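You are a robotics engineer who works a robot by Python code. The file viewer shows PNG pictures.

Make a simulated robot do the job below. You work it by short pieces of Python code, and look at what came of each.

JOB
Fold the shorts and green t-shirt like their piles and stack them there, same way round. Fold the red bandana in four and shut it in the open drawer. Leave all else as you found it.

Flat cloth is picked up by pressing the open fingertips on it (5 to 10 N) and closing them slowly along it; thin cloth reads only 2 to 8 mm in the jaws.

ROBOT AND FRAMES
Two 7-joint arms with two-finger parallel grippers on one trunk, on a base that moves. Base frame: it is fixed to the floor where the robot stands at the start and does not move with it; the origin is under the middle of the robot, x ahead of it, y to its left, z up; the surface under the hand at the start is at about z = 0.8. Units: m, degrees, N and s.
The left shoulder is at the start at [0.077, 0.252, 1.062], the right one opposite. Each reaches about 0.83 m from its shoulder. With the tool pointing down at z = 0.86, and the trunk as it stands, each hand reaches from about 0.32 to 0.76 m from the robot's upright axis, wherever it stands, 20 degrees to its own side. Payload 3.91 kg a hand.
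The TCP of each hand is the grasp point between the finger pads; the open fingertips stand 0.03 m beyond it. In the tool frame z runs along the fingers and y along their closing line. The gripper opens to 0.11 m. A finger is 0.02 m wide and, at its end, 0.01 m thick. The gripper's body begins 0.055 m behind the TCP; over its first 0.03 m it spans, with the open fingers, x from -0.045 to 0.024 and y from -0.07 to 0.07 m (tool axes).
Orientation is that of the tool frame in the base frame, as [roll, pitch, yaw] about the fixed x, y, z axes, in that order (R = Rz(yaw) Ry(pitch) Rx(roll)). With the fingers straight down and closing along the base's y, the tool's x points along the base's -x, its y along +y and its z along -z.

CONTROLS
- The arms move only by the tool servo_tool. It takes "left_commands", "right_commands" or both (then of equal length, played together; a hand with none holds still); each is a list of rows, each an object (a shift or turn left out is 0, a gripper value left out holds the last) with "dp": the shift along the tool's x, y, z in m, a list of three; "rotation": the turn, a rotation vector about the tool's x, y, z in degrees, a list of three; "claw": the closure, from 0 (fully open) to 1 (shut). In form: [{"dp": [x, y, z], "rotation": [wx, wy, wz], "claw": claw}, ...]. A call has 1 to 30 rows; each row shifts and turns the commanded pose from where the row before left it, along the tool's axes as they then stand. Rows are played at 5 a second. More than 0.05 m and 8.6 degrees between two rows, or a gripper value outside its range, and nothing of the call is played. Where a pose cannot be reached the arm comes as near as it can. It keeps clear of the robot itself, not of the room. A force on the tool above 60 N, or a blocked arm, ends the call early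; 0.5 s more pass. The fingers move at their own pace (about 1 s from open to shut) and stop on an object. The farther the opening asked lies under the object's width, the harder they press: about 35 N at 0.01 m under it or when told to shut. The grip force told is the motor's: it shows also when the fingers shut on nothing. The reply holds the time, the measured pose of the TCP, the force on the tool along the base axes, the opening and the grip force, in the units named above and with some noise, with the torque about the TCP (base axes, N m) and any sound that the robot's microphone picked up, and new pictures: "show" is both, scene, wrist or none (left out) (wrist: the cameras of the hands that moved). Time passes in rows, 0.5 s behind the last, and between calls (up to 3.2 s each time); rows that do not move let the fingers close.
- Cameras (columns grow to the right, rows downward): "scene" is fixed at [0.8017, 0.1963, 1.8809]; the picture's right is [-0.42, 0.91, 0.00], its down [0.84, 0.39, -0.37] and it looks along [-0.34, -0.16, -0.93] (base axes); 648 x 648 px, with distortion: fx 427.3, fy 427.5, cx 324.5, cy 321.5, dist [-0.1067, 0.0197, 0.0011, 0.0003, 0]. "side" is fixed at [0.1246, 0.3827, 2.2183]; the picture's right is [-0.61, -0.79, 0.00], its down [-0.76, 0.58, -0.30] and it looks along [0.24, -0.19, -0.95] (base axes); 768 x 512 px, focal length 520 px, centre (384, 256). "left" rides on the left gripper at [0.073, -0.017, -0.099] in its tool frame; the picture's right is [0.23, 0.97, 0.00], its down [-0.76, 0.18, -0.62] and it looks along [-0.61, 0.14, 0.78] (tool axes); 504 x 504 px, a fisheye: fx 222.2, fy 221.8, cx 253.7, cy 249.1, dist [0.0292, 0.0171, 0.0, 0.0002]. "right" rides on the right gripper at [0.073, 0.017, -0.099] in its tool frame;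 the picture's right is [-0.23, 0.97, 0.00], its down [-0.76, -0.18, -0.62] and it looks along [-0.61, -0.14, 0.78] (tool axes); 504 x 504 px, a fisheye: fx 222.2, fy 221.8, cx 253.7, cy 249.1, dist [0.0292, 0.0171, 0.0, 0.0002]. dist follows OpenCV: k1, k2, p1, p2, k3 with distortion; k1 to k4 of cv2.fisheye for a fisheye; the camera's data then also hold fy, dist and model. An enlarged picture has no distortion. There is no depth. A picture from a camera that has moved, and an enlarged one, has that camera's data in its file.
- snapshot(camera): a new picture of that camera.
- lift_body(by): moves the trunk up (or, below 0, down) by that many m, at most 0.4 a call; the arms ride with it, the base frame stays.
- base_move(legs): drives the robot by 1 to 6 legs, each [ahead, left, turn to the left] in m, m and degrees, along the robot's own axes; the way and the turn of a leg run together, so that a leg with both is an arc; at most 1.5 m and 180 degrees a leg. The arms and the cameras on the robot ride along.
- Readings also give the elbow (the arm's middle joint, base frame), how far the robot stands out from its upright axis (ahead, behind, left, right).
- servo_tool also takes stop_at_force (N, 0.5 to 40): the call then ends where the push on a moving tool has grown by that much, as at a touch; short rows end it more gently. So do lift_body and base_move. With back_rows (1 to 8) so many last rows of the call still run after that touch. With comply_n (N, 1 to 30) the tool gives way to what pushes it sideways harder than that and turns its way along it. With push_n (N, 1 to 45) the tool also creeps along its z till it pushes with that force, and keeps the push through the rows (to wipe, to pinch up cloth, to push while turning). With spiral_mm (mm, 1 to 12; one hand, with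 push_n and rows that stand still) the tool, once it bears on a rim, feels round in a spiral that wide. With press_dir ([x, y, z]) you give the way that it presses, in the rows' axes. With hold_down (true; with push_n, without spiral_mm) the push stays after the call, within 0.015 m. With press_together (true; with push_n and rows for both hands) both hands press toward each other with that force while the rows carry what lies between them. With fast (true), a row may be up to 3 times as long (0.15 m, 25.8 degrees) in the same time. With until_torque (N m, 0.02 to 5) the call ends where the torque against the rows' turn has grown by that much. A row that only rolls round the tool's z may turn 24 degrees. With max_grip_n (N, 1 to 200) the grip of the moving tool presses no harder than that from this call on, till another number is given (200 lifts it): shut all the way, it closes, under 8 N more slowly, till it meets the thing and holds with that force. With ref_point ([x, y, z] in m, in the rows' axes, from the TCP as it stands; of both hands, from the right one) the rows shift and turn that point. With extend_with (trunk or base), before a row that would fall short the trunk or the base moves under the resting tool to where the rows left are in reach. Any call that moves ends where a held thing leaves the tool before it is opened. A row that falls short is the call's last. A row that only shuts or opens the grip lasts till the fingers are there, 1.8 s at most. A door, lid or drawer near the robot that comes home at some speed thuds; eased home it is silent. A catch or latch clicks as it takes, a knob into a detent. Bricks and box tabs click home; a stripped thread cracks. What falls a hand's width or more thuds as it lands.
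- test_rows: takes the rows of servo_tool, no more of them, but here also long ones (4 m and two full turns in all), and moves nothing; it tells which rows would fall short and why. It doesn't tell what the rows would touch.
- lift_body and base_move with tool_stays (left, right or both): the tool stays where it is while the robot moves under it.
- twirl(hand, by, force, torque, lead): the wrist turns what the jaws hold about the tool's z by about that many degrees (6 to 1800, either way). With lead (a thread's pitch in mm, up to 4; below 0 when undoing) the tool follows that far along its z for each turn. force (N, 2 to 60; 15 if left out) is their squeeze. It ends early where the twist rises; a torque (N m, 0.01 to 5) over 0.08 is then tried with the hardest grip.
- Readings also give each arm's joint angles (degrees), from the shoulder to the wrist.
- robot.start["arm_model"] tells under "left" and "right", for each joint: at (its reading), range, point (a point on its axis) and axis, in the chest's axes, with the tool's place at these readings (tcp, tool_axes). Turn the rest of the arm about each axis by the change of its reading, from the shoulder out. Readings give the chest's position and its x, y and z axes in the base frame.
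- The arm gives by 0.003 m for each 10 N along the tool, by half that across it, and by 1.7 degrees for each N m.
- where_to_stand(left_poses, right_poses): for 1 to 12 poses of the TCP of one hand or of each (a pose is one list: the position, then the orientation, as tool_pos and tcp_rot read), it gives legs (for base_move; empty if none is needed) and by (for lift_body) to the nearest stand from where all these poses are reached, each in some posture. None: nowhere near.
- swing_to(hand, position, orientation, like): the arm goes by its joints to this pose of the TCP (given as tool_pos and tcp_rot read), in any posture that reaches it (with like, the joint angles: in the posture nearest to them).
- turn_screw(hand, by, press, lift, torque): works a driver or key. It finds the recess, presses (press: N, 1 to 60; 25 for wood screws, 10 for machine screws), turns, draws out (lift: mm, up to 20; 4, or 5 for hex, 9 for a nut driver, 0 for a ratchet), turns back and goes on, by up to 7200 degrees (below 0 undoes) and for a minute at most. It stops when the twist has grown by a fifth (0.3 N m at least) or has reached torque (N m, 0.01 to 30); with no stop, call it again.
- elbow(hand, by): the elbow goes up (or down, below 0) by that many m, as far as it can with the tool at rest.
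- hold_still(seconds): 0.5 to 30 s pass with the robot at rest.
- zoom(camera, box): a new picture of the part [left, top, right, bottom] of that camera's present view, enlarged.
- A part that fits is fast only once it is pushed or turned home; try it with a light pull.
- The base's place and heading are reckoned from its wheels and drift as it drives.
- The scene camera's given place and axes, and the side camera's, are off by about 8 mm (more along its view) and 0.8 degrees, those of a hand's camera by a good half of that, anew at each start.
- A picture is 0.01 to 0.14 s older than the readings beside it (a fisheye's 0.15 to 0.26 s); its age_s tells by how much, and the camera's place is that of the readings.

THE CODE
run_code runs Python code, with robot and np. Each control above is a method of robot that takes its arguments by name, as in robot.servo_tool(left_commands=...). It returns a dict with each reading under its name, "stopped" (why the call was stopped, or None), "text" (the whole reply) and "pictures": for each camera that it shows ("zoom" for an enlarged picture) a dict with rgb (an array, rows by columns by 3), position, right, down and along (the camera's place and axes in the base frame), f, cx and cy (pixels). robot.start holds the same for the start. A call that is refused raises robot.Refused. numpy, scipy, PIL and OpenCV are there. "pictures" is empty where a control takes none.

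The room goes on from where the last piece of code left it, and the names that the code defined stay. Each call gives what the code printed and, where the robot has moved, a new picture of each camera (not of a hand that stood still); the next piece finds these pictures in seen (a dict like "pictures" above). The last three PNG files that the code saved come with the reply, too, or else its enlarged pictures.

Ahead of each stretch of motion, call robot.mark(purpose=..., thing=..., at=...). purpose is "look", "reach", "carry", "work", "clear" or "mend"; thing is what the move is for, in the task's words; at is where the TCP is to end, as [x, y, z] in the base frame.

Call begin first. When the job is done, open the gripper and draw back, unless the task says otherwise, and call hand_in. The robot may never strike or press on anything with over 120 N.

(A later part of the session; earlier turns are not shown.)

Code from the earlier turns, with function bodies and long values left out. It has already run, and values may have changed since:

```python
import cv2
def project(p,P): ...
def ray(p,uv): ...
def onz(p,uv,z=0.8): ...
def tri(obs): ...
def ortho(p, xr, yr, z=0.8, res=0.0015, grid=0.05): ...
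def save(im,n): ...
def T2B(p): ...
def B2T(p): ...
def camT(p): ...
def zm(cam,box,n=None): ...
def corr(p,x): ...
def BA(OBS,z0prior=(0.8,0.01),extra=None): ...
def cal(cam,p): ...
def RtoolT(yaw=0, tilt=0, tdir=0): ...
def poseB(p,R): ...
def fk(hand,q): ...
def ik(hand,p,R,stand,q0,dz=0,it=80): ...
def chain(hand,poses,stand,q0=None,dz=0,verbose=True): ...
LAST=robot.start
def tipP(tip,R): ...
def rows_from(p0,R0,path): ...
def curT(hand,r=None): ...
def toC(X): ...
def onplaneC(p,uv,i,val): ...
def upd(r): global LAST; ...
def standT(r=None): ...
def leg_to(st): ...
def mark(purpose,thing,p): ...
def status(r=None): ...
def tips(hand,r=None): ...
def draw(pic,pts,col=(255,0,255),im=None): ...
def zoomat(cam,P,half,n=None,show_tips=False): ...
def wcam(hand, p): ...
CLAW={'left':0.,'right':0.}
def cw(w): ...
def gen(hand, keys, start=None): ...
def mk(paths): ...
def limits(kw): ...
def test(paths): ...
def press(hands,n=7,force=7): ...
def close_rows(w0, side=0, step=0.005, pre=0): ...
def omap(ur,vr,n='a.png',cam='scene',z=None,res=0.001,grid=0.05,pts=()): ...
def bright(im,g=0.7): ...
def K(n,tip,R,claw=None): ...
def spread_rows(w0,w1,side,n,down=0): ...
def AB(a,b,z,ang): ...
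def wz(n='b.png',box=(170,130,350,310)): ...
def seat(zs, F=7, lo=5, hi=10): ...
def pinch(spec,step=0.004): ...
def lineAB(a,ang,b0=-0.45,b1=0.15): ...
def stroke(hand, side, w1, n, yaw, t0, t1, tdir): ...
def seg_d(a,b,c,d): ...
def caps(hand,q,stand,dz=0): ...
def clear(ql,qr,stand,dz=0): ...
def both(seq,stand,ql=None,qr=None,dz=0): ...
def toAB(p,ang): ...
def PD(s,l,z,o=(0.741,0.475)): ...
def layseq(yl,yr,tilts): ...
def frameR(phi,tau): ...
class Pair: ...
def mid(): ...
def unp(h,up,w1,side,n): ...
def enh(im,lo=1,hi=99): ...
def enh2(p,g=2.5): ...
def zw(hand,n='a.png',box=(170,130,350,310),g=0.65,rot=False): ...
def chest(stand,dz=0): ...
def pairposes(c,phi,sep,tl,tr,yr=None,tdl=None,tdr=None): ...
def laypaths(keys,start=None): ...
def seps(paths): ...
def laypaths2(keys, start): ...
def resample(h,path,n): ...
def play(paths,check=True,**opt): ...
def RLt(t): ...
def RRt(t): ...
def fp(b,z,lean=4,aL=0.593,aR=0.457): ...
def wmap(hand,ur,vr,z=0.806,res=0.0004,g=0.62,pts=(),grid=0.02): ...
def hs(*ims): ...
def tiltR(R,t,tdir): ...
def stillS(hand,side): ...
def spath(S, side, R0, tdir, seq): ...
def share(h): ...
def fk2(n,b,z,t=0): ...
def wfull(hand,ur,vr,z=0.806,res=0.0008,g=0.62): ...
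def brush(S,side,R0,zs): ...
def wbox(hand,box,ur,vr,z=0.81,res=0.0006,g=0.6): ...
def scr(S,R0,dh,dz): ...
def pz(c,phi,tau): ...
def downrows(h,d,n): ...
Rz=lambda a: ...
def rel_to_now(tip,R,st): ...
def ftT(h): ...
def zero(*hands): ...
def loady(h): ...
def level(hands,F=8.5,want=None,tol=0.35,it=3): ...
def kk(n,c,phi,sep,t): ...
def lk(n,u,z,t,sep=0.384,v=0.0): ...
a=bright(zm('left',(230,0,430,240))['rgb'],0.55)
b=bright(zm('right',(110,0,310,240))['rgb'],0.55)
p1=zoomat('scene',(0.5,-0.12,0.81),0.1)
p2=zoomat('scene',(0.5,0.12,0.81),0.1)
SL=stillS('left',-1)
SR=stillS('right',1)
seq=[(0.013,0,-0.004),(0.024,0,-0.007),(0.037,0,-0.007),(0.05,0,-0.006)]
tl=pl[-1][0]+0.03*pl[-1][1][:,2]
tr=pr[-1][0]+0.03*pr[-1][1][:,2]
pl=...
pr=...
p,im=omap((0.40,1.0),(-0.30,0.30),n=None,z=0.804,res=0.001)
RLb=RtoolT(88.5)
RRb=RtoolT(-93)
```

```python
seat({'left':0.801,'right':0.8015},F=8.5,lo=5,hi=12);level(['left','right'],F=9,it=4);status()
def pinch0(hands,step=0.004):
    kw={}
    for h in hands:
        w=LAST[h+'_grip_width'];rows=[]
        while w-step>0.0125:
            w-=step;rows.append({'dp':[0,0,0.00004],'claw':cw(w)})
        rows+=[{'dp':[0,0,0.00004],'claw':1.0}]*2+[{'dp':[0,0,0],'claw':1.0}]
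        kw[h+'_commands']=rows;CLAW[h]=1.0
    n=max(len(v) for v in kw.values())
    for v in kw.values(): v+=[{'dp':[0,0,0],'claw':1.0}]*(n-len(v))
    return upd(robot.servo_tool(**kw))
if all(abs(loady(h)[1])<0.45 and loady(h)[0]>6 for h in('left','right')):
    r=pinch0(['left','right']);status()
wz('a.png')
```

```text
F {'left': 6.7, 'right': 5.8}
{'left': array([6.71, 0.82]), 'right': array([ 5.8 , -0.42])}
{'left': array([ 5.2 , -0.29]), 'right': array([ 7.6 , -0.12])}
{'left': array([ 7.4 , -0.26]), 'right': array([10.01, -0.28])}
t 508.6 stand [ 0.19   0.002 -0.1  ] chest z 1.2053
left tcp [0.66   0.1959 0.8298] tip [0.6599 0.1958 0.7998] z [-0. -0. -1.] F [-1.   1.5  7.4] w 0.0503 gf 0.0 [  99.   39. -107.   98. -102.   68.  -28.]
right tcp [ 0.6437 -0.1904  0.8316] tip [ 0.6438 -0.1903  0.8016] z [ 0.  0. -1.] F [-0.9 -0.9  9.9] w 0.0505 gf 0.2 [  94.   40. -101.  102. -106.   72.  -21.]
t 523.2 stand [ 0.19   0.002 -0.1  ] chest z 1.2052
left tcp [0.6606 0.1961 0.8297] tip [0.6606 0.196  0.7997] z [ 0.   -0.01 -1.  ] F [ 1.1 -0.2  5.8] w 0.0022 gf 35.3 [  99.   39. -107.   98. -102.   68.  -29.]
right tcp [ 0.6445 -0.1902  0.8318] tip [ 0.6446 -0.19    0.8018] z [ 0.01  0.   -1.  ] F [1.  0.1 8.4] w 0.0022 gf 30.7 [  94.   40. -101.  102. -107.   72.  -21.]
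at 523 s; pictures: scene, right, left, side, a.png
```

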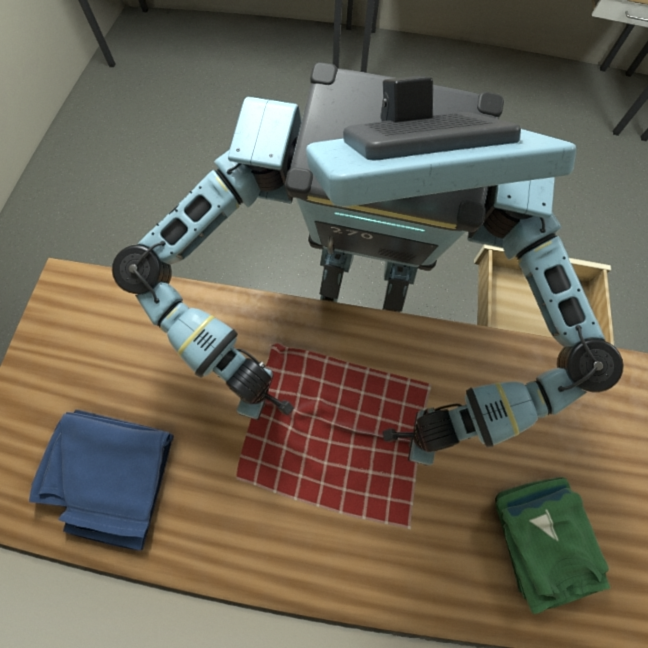

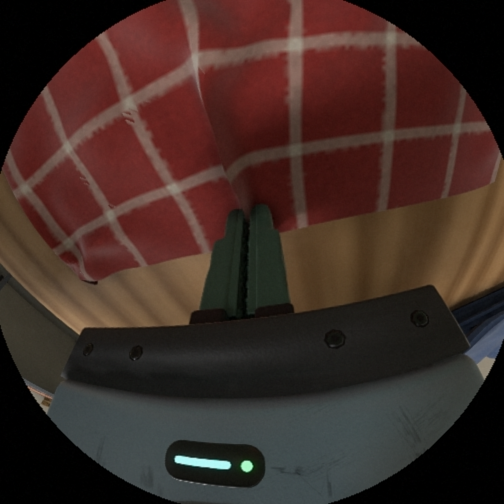

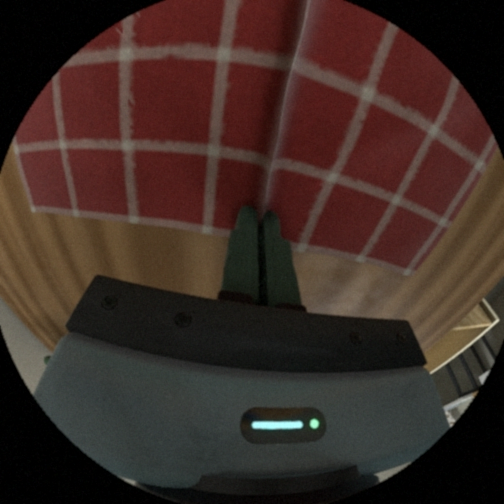

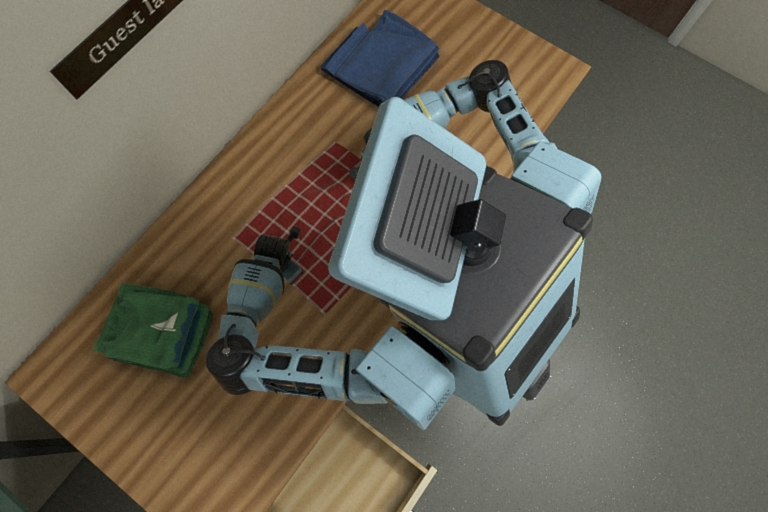

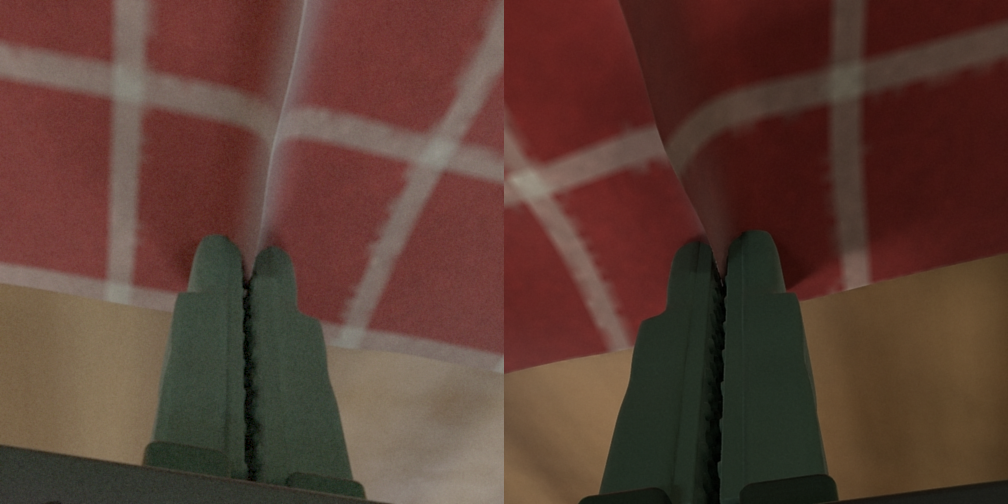

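```python
mark('work','red bandana',(0.80,0.194,1.07))
PB=Pair(-2.4,0);c0=mid();print(c0)
pp=PB.paths([(3,c0+[0,0,0.03],-2.4,0,0),(11,(0.68,0.003,0.97),-1.5,8,0),(18,(0.80,0.003,1.05),0,25,0)],(c0,-2.4,0,0))
r=play(pp);status()
```

```text
[0.6526 0.003  0.8008]
t 527.4 stand [ 0.19   0.002 -0.1  ] chest z 1.2037
left tcp [0.7886 0.1969 1.072 ] tip [0.8012 0.1968 1.0448] z [ 0.42 -0.   -0.91] F [-0.4 -0.6  0.1] w 0.002 gf 35.0 [ 120.   38.  -96.   95. -103.   76.  -31.]
right tcp [ 0.7884 -0.1902  1.0735] tip [ 0.8009 -0.19    1.0463] z [ 0.42  0.   -0.91] F [-0.   0.6 -0.2] w 0.0022 gf 30.9 [ 116.   38.  -90.   94. -106.   80.  -31.]
at 527 s; pictures: scene, right, left, side
```

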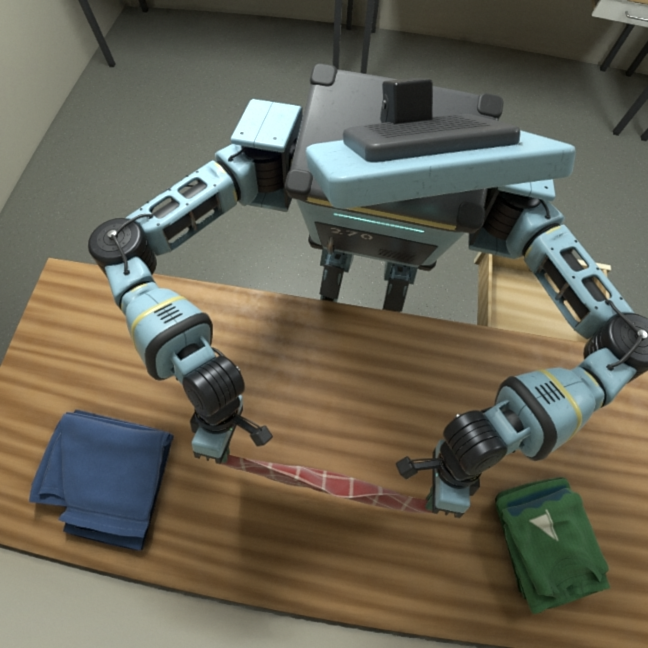

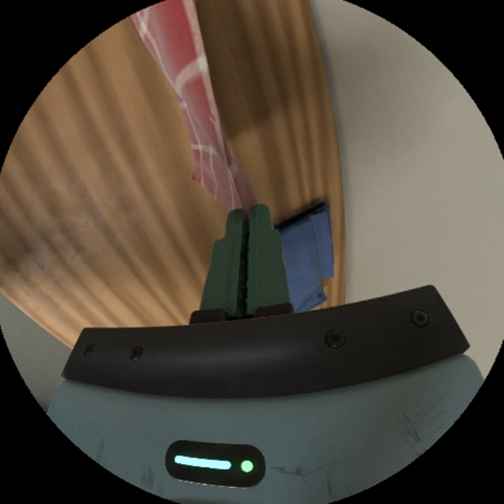

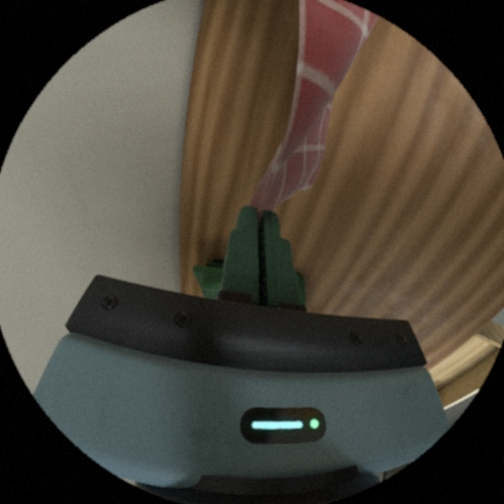

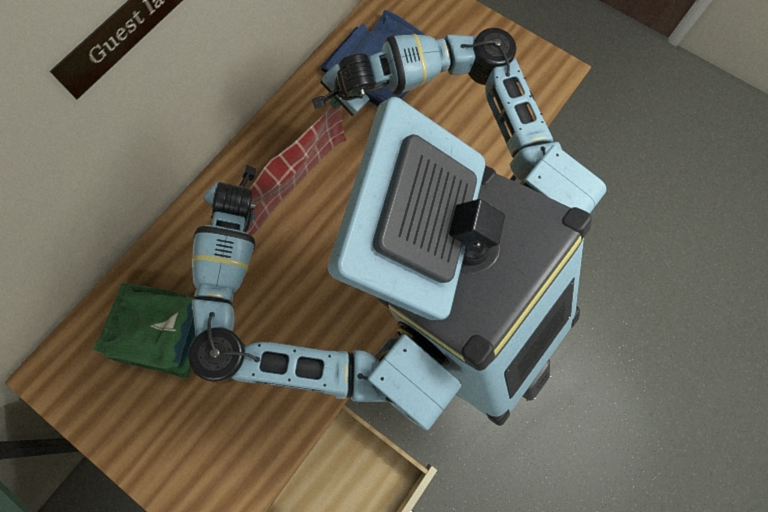

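```python
c=mid();p2=zoomat('side',c-[0,0,0.1],0.19);save(cv2.resize(bright(p2['rgb'],0.7),None,fx=1.5,fy=1.5,interpolation=cv2.INTER_CUBIC),'a.png')
a=bright(zm('left',(220,40,400,220))['rgb'],0.7);b=bright(zm('right',(110,40,290,220))['rgb'],0.7);save(hs(a,b),'b.png')
p1=zoomat('scene',c-[0,0,0.1],0.22);save(bright(p1['rgb'],0.7),'c.png')
```

```text
at 529 s; pictures: a.png, b.png, c.png
```

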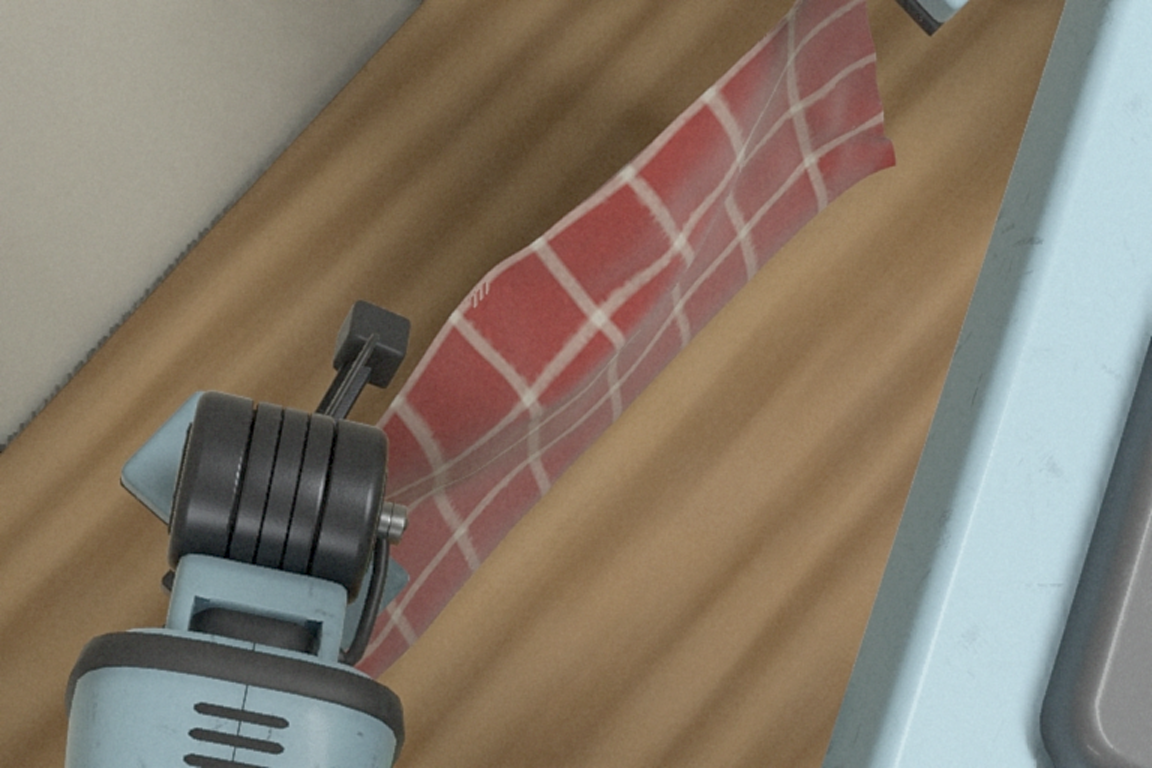

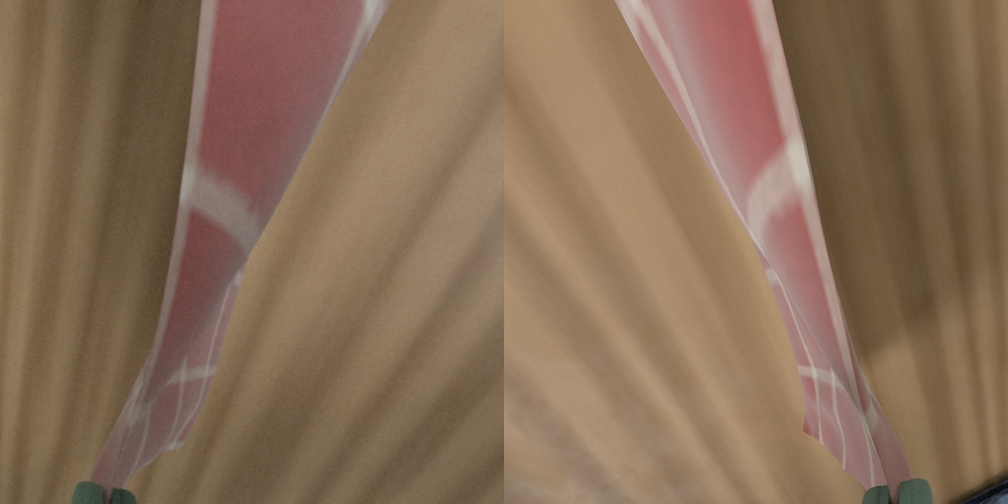

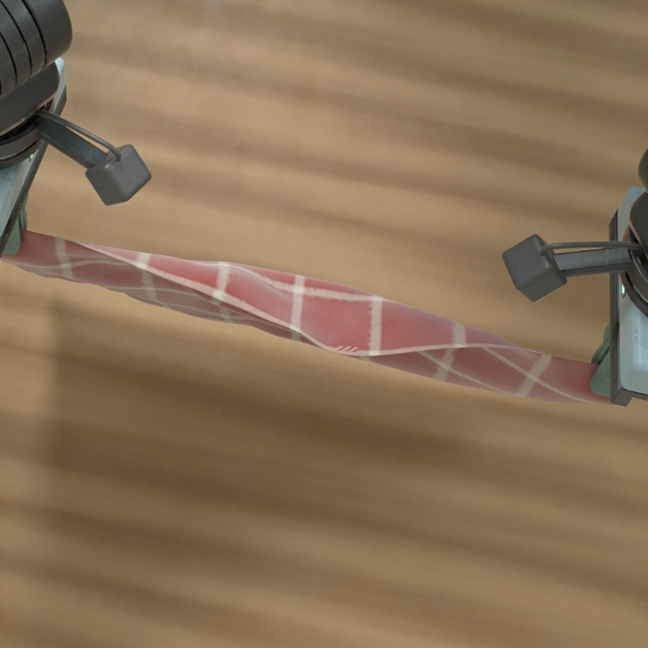

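```python
mark('work','red bandana',(0.52,0.196,0.835))
c1=mid()
pp=PB.paths([(3,(0.795,0.003,1.02),0,25,0.002),(6,(0.755,0.003,0.98),0,25,0.0025),(11,(0.66,0.003,0.90),0,23,0.0025),(16,(0.565,0.003,0.828),0,20,0.002),(20,(0.525,0.003,0.811),0,18,0.0015)],(c1,0,25,0))
r=play(pp);status()
p,im=omap((0.40,0.85),(-0.30,0.30),n=None,z=0.805,res=0.0008);save(bright(im,0.75),'b.png')
wz('a.png',box=(90,30,430,370))
```

```text
t 533.4 stand [ 0.19   0.002 -0.1  ] chest z 1.2044
left tcp [0.5152 0.197  0.8384] tip [0.5246 0.1968 0.8099] z [ 0.31 -0.01 -0.95] F [-0.1 -0.2  0.1] w 0.002 gf 34.7 [  94.   50. -116.  138. -145.   76.   11.]
right tcp [ 0.5148 -0.1917  0.8398] tip [ 0.5243 -0.1917  0.8114] z [ 0.32 -0.   -0.95] F [ 0.4  0.5 -0.1] w 0.0022 gf 30.4 [  89.   50. -109.  138. -145.   80.    8.]
at 533 s; pictures: scene, right, left, side, b.png, a.png
```

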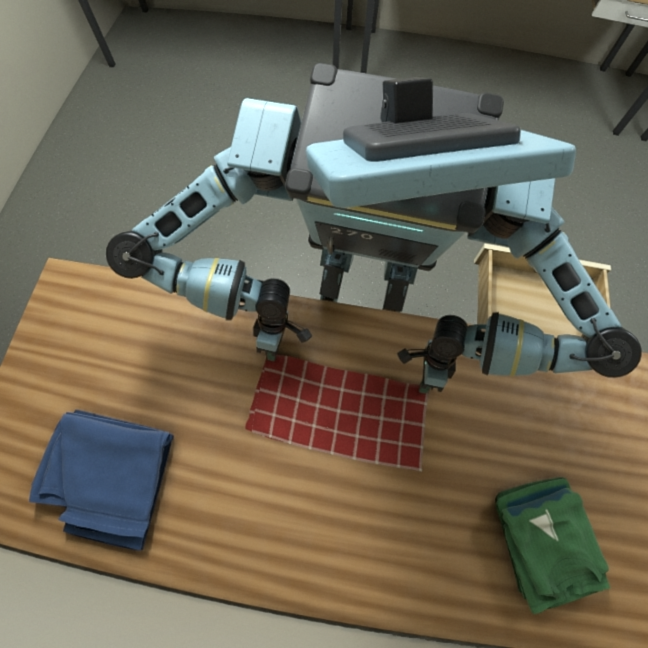

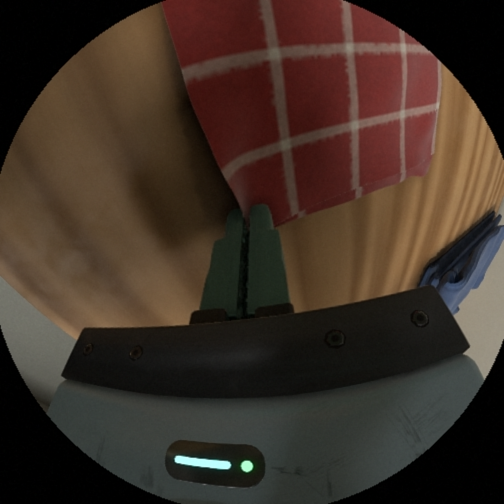

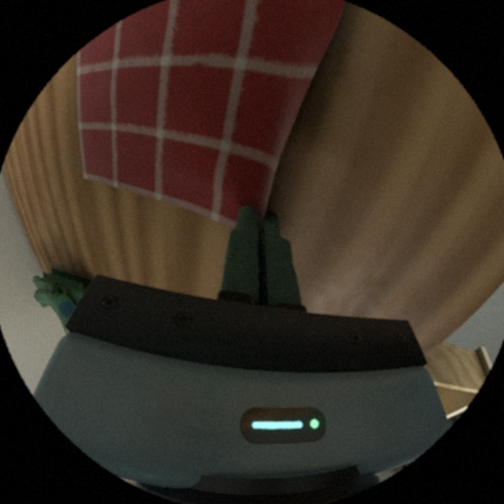

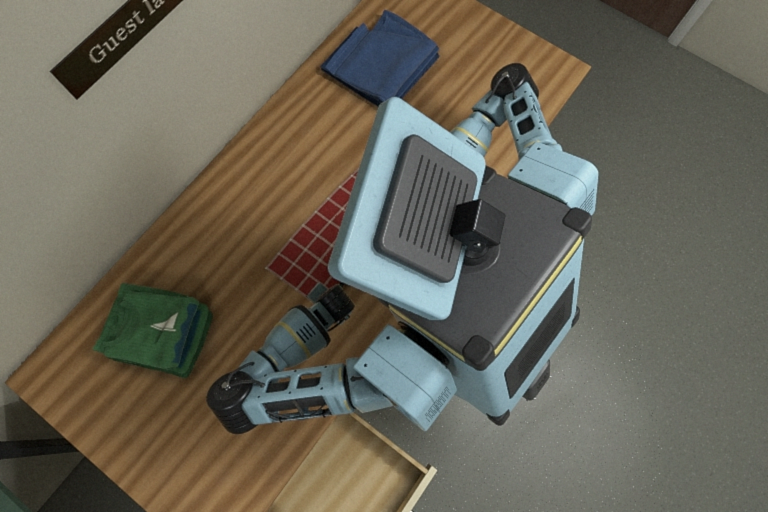

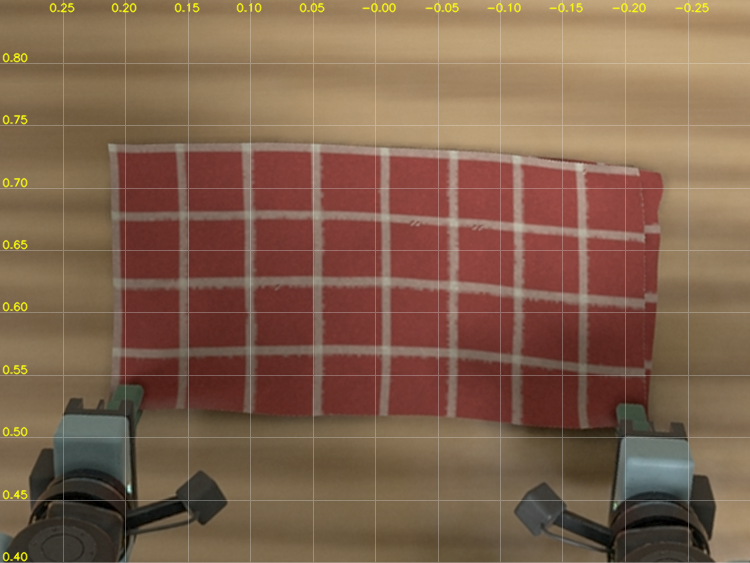

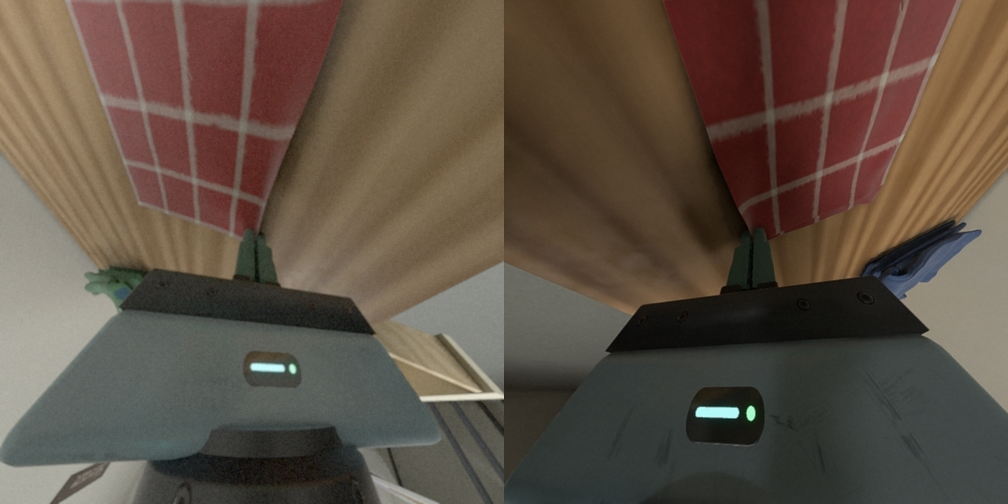

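```python
tl=curT('left')[0]+0.03*curT('left')[1][:,2];tr=curT('right')[0]+0.03*curT('right')[1][:,2]
RLc=curT('left')[1];RRc=curT('right')[1]
mark('reach','red bandana',(0.703,0.002,0.832))
pl=gen('left',[K(2,tl+[-0.003,0,0.001],RLc,cw(0.018)),K(4,tl+[-0.012,0,0.008],RtoolT(90,12,0),cw(0.04)),K(7,tl+[-0.006,-0.005,0.045],RtoolT(98,8,0),cw(0.05)),K(17,(0.685,0.03,0.86),RtoolT(168,3,180),cw(0.05)),K(21,(0.703,0.003,0.832),RtoolT(179),cw(0.05))])
pr=gen('right',[K(2,tr+[-0.003,0,0.001],RRc,cw(0.018)),K(4,tr+[-0.012,0,0.008],RtoolT(-90,12,0),cw(0.04)),K(7,tr+[-0.014,0.005,0.045],RtoolT(-98,8,0),cw(0.05)),K(17,(0.522,-0.03,0.86),RtoolT(-168,3,0),cw(0.05)),K(21,(0.533,0.003,0.832),RtoolT(-181),cw(0.05))])
both([(pl[i][:2],pr[i][:2]) for i in (6,10,13,16,18,20)],standT(),dz=0.13)
r=play({'left':pl,'right':pr});status()
p,im=omap((0.40,0.85),(-0.30,0.30),n=None,z=0.805,res=0.0008);save(bright(im,0.75),'b.png')
save(hs(wbox('left',(100,50,410,340),(0.60,0.78),(-0.10,0.10),z=0.803,res=0.0004,g=0.7),wbox('right',(100,50,410,340),(0.46,0.64),(-0.10,0.10),z=0.805,res=0.0004,g=0.7)),'a.png')
```

```text
L [0.51 0.19 0.88] 0.000 [ 101   50 -108  138 -122   78   11] R [ 0.51 -0.19  0.89] 0.000 [  95   51 -102  139 -123   82   10] (np.float64(0.195), 'cam', 'cam')
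L [0.58 0.14 0.89] 0.000 [  99   38 -101  121 -110   81   31] R [ 0.51 -0.14  0.89] 0.000 [  91   40  -96  135 -120   89   40] (np.float64(0.143), 'cam', 'cam')
L [0.64 0.08 0.89] 0.000 [  98   24  -95   99 -102   83   47] R [ 0.51 -0.08  0.89] 0.000 [  87   29  -91  128 -117   94   67] (np.float64(0.054), 'body', 'cam')
L [0.69 0.03 0.89] 0.000 [ 97  14 -92  81 -99  84  57] R [ 0.52 -0.03  0.89] 0.000 [  85   20  -88  120 -117   96   86] (np.float64(0.043), 'body', 'cam')
L [0.7  0.01 0.88] 0.000 [  96   10  -93   77 -101   82   63] R [ 0.53 -0.01  0.88] 0.000 [  83   17  -87  115 -117   96   92] (np.float64(0.036), 'wrist', 'cam')
L [0.7  0.   0.86] 0.000 [  95    8  -93   74 -103   81   66] R [0.53 0.   0.86] 0.000 [  81   15  -87  110 -118   95   95] (np.float64(0.029), 'wrist', 'cam')
t 538.3 stand [ 0.19   0.002 -0.1  ] chest z 1.2048
left tcp [0.7039 0.0026 0.8606] tip [0.7038 0.0027 0.8306] z [-0.01  0.   -1.  ] F [-0.3 -0.1  0. ] w 0.0494 gf 0.1 [  94.    8.  -93.   73. -103.   81.   65.]
right tcp [0.5341 0.0029 0.863 ] tip [0.5341 0.0029 0.833 ] z [ 0.  0. -1.] F [ 0.   0.5 -0.3] w 0.0485 gf 0.0 [  81.   14.  -87.  110. -118.   95.   95.]
at 538 s; pictures: scene, right, left, side, b.png, a.png
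```

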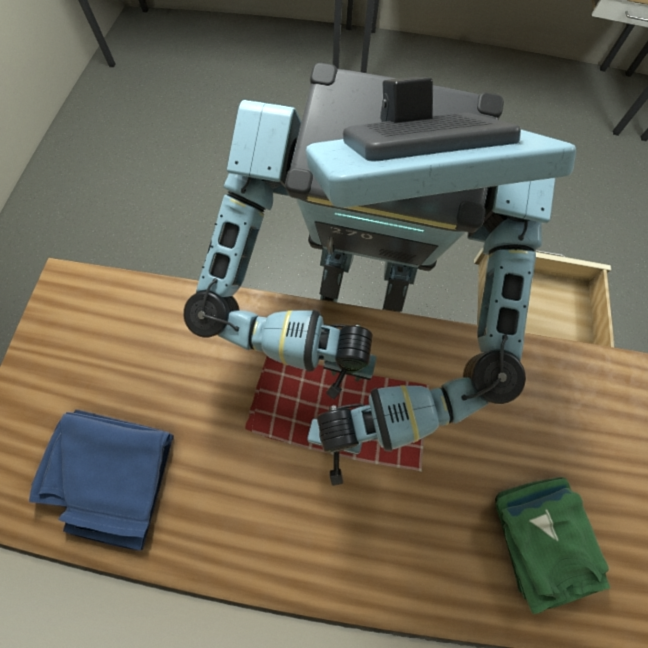

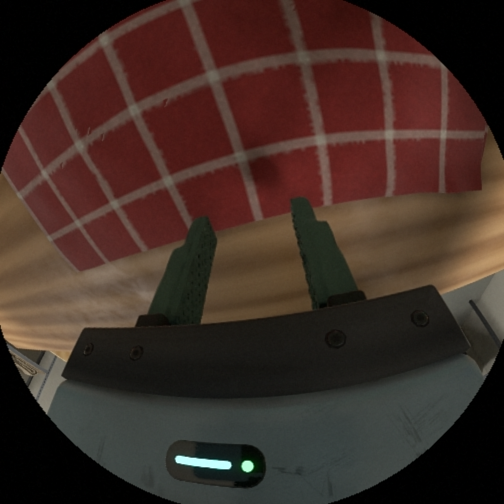

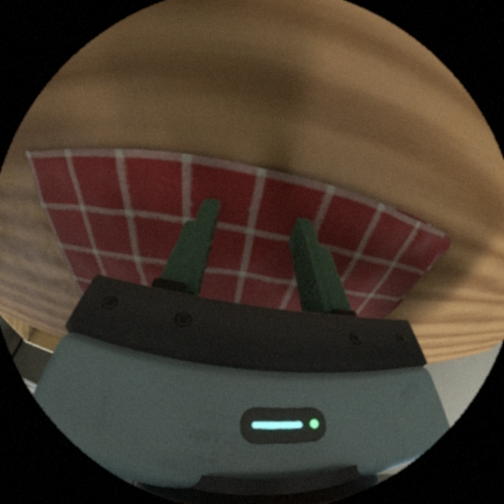

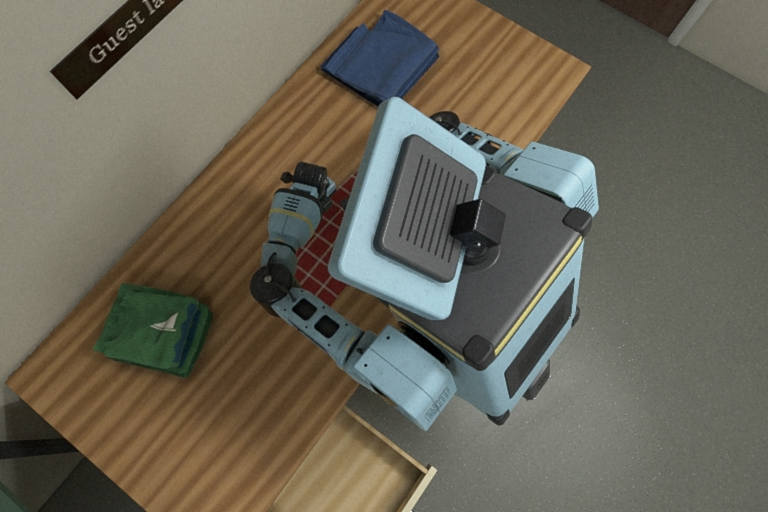

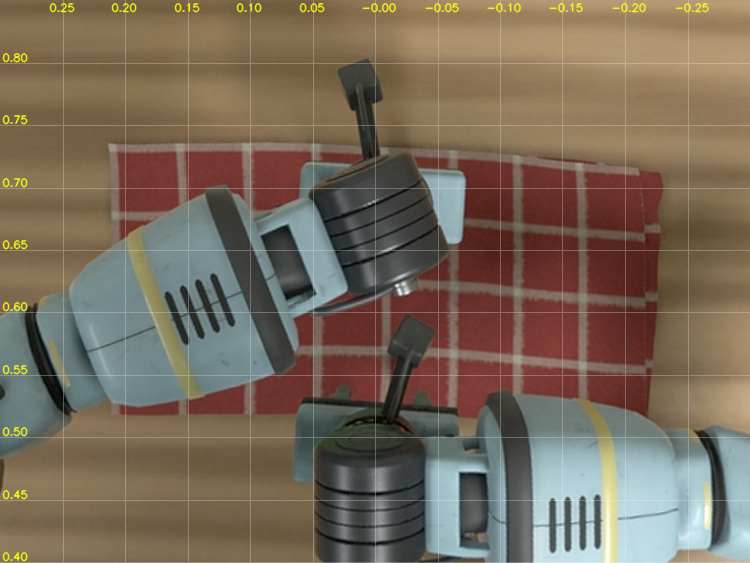

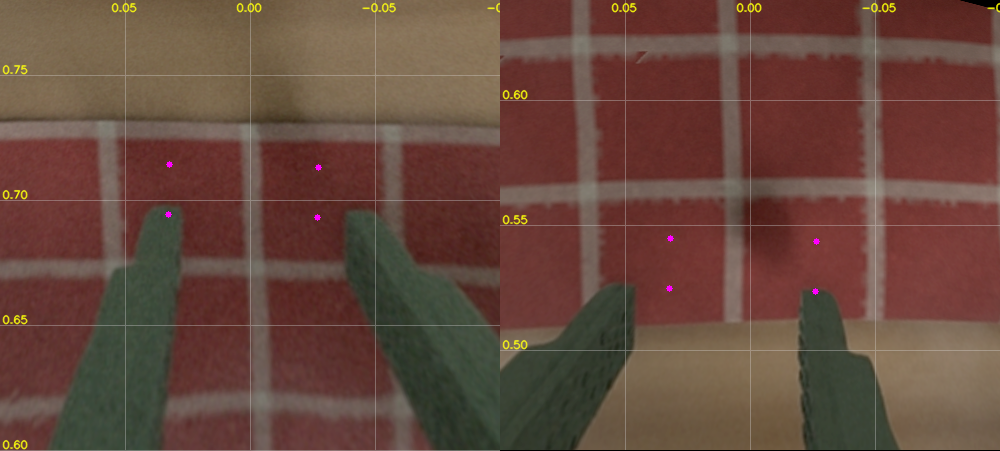

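```python
a=zm('left',(200,130,320,230))['rgb'];b=zm('left',(60,110,200,220))['rgb'];save(hs(bright(b,0.55),bright(a,0.55)),'a.png')
p1=zoomat('scene',(0.72,0.12,0.805),0.09);p2=zoomat('scene',(0.72,-0.12,0.805),0.09);save(hs(bright(p2['rgb'],0.7),bright(p1['rgb'],0.7)),'b.png')
```

```text
at 538 s; pictures: a.png, b.png
```

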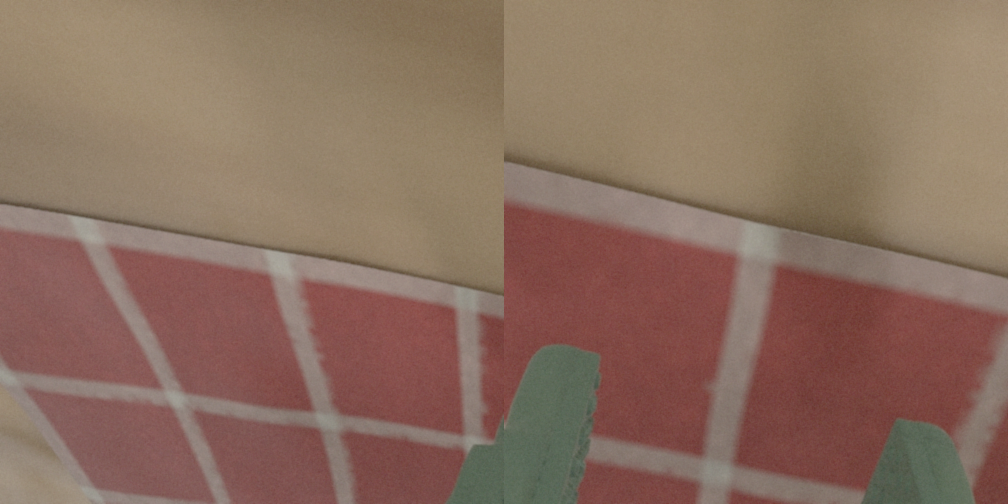

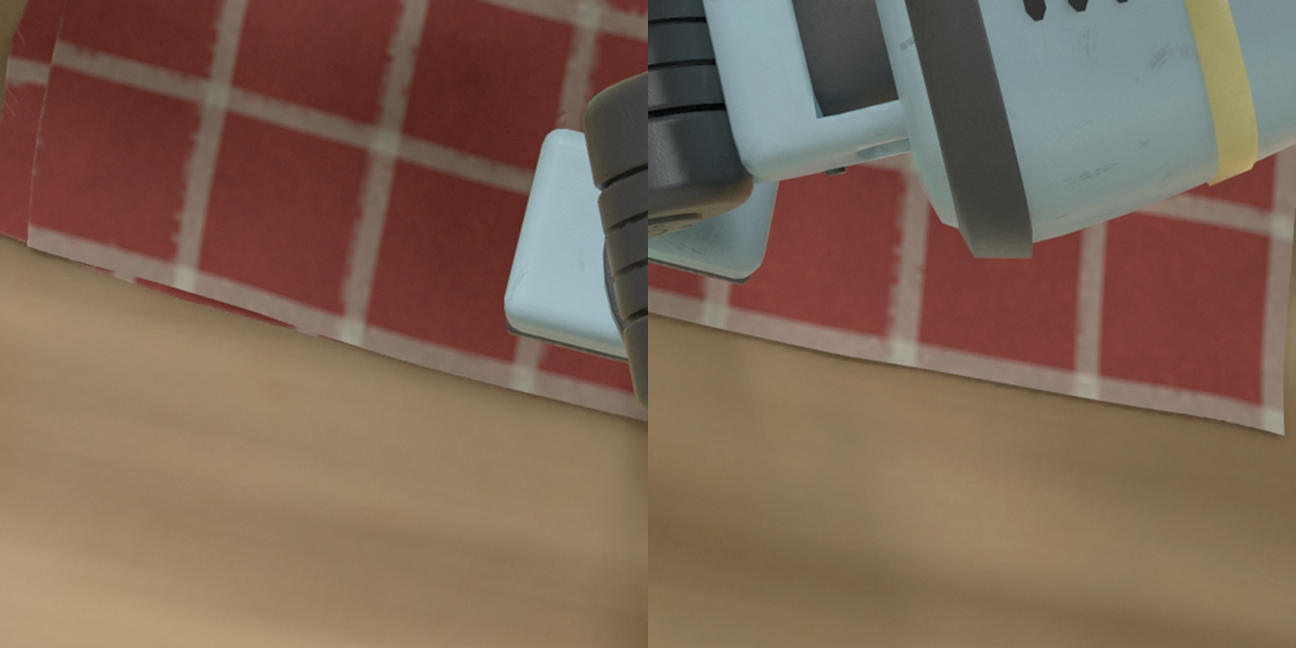

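```python
RLb=RtoolT(179.5);RRb=RtoolT(-180.5)
r=play({'left':gen('left',[K(4,(0.709,0.0015,0.817),RLb,cw(0.052)),K(6,(0.709,0.0015,0.808),RLb,cw(0.052))]),'right':gen('right',[K(4,(0.528,0.004,0.819),RRb,cw(0.052)),K(6,(0.528,0.004,0.810),RRb,cw(0.052))])})
zero('left','right')
seat({'left':0.801,'right':0.803},F=9,lo=5,hi=12);level(['left','right'],F=9.3,tol=0.28,it=4);status()
wz('a.png')
```

```text
F {'left': 7.2, 'right': 5.5}
{'left': array([ 7.2 , -0.74]), 'right': array([ 5.5 , -1.32])}
{'left': array([ 6.9 , -0.51]), 'right': array([10.61,  0.24])}
{'left': array([9.38, 0.72]), 'right': array([ 9.71, -0.35])}
{'left': array([9.29, 0.46]), 'right': array([ 9.72, -0.4 ])}
{'left': array([ 8.8 , -0.42]), 'right': array([ 9.41, -0.35])}
t 542.2 stand [ 0.19   0.002 -0.1  ] chest z 1.2047
left tcp [0.7084 0.0014 0.8305] tip [0.7084 0.0015 0.8005] z [ 0.  0. -1.] F [ 0.5 -0.   9. ] w 0.0524 gf 0.0 [  92.    6.  -94.   68. -105.   78.   64.]
right tcp [0.5277 0.0042 0.8329] tip [0.5279 0.0047 0.8029] z [ 0.01  0.02 -1.  ] F [-0.  -0.8  9.3] w 0.0514 gf 0.1 [  78.   14.  -89.  108. -122.   92.   93.]
at 542 s; pictures: scene, right, left, side, a.png
```

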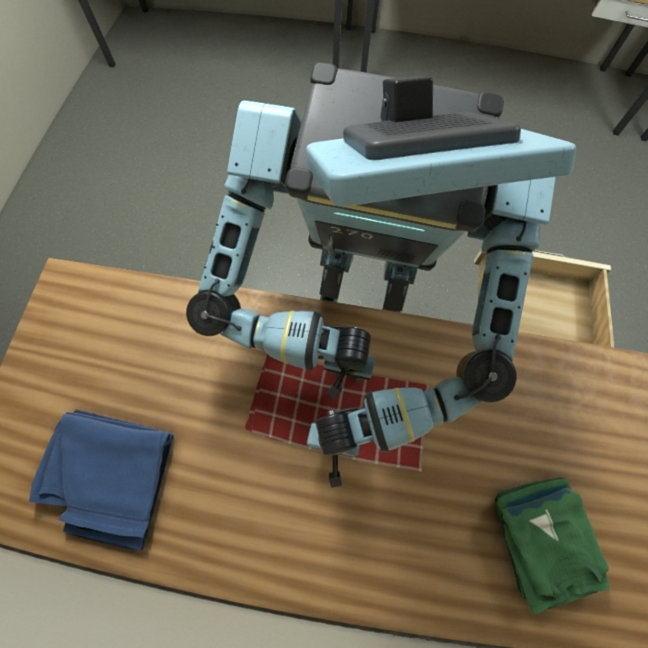

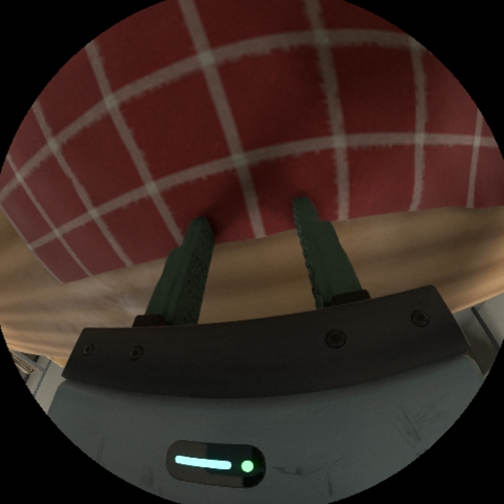

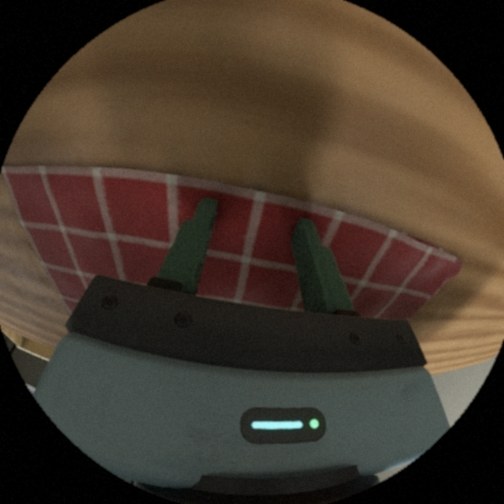

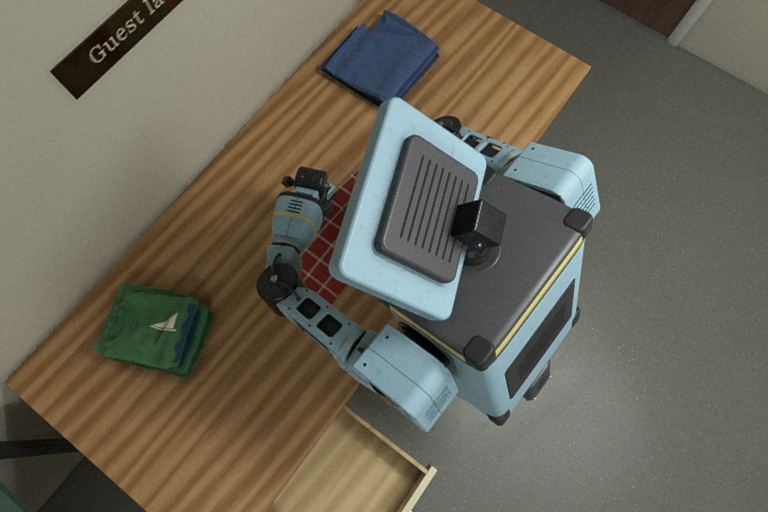

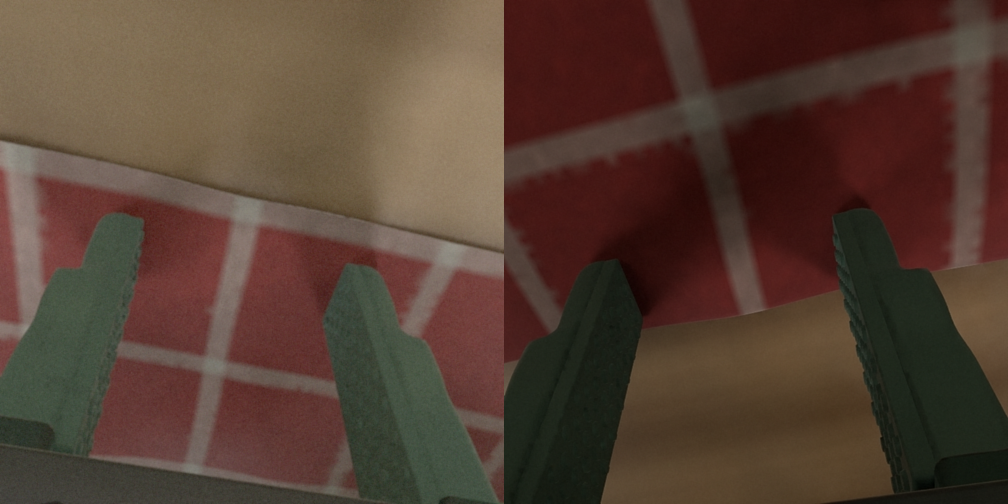

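```python
def pinch0(hands,step=0.0035):
    kw={}
    for h in hands:
        w=LAST[h+'_grip_width'];rows=[];s=1
        while w-step>0.0125:
            w-=step;rows.append({'dp':[0.00012*s,0,0.00003],'claw':cw(w)});s=-s
        rows+=[{'dp':[0,0,0],'claw':1.0}]*2
        kw[h+'_commands']=rows;CLAW[h]=1.0
    n=max(len(v) for v in kw.values())
    for v in kw.values(): v+=[{'dp':[0,0,0],'claw':1.0}]*(n-len(v))
    return upd(robot.servo_tool(**kw))
r=pinch0(['left','right']);status()
wz('a.png')
p,im=omap((0.40,0.85),(-0.30,0.30),n=None,z=0.805,res=0.0008);save(bright(im,0.75),'b.png')
```

```text
t 552.1 stand [ 0.19   0.002 -0.1  ] chest z 1.2047
left tcp [0.7084 0.0015 0.8305] tip [0.7085 0.0016 0.8005] z [ 0.  0. -1.] F [0.3 0.7 8. ] w 0.0034 gf 3.9 [  92.    6.  -94.   68. -105.   78.   64.]
right tcp [0.5271 0.0043 0.8331] tip [0.5272 0.0048 0.8031] z [ 0.    0.02 -1.  ] F [-0.3  1.1  6.6] w 0.0042 gf 5.7 [  78.   15.  -89.  108. -122.   91.   93.]
at 552 s; pictures: scene, right, left, side, a.png, b.png
```

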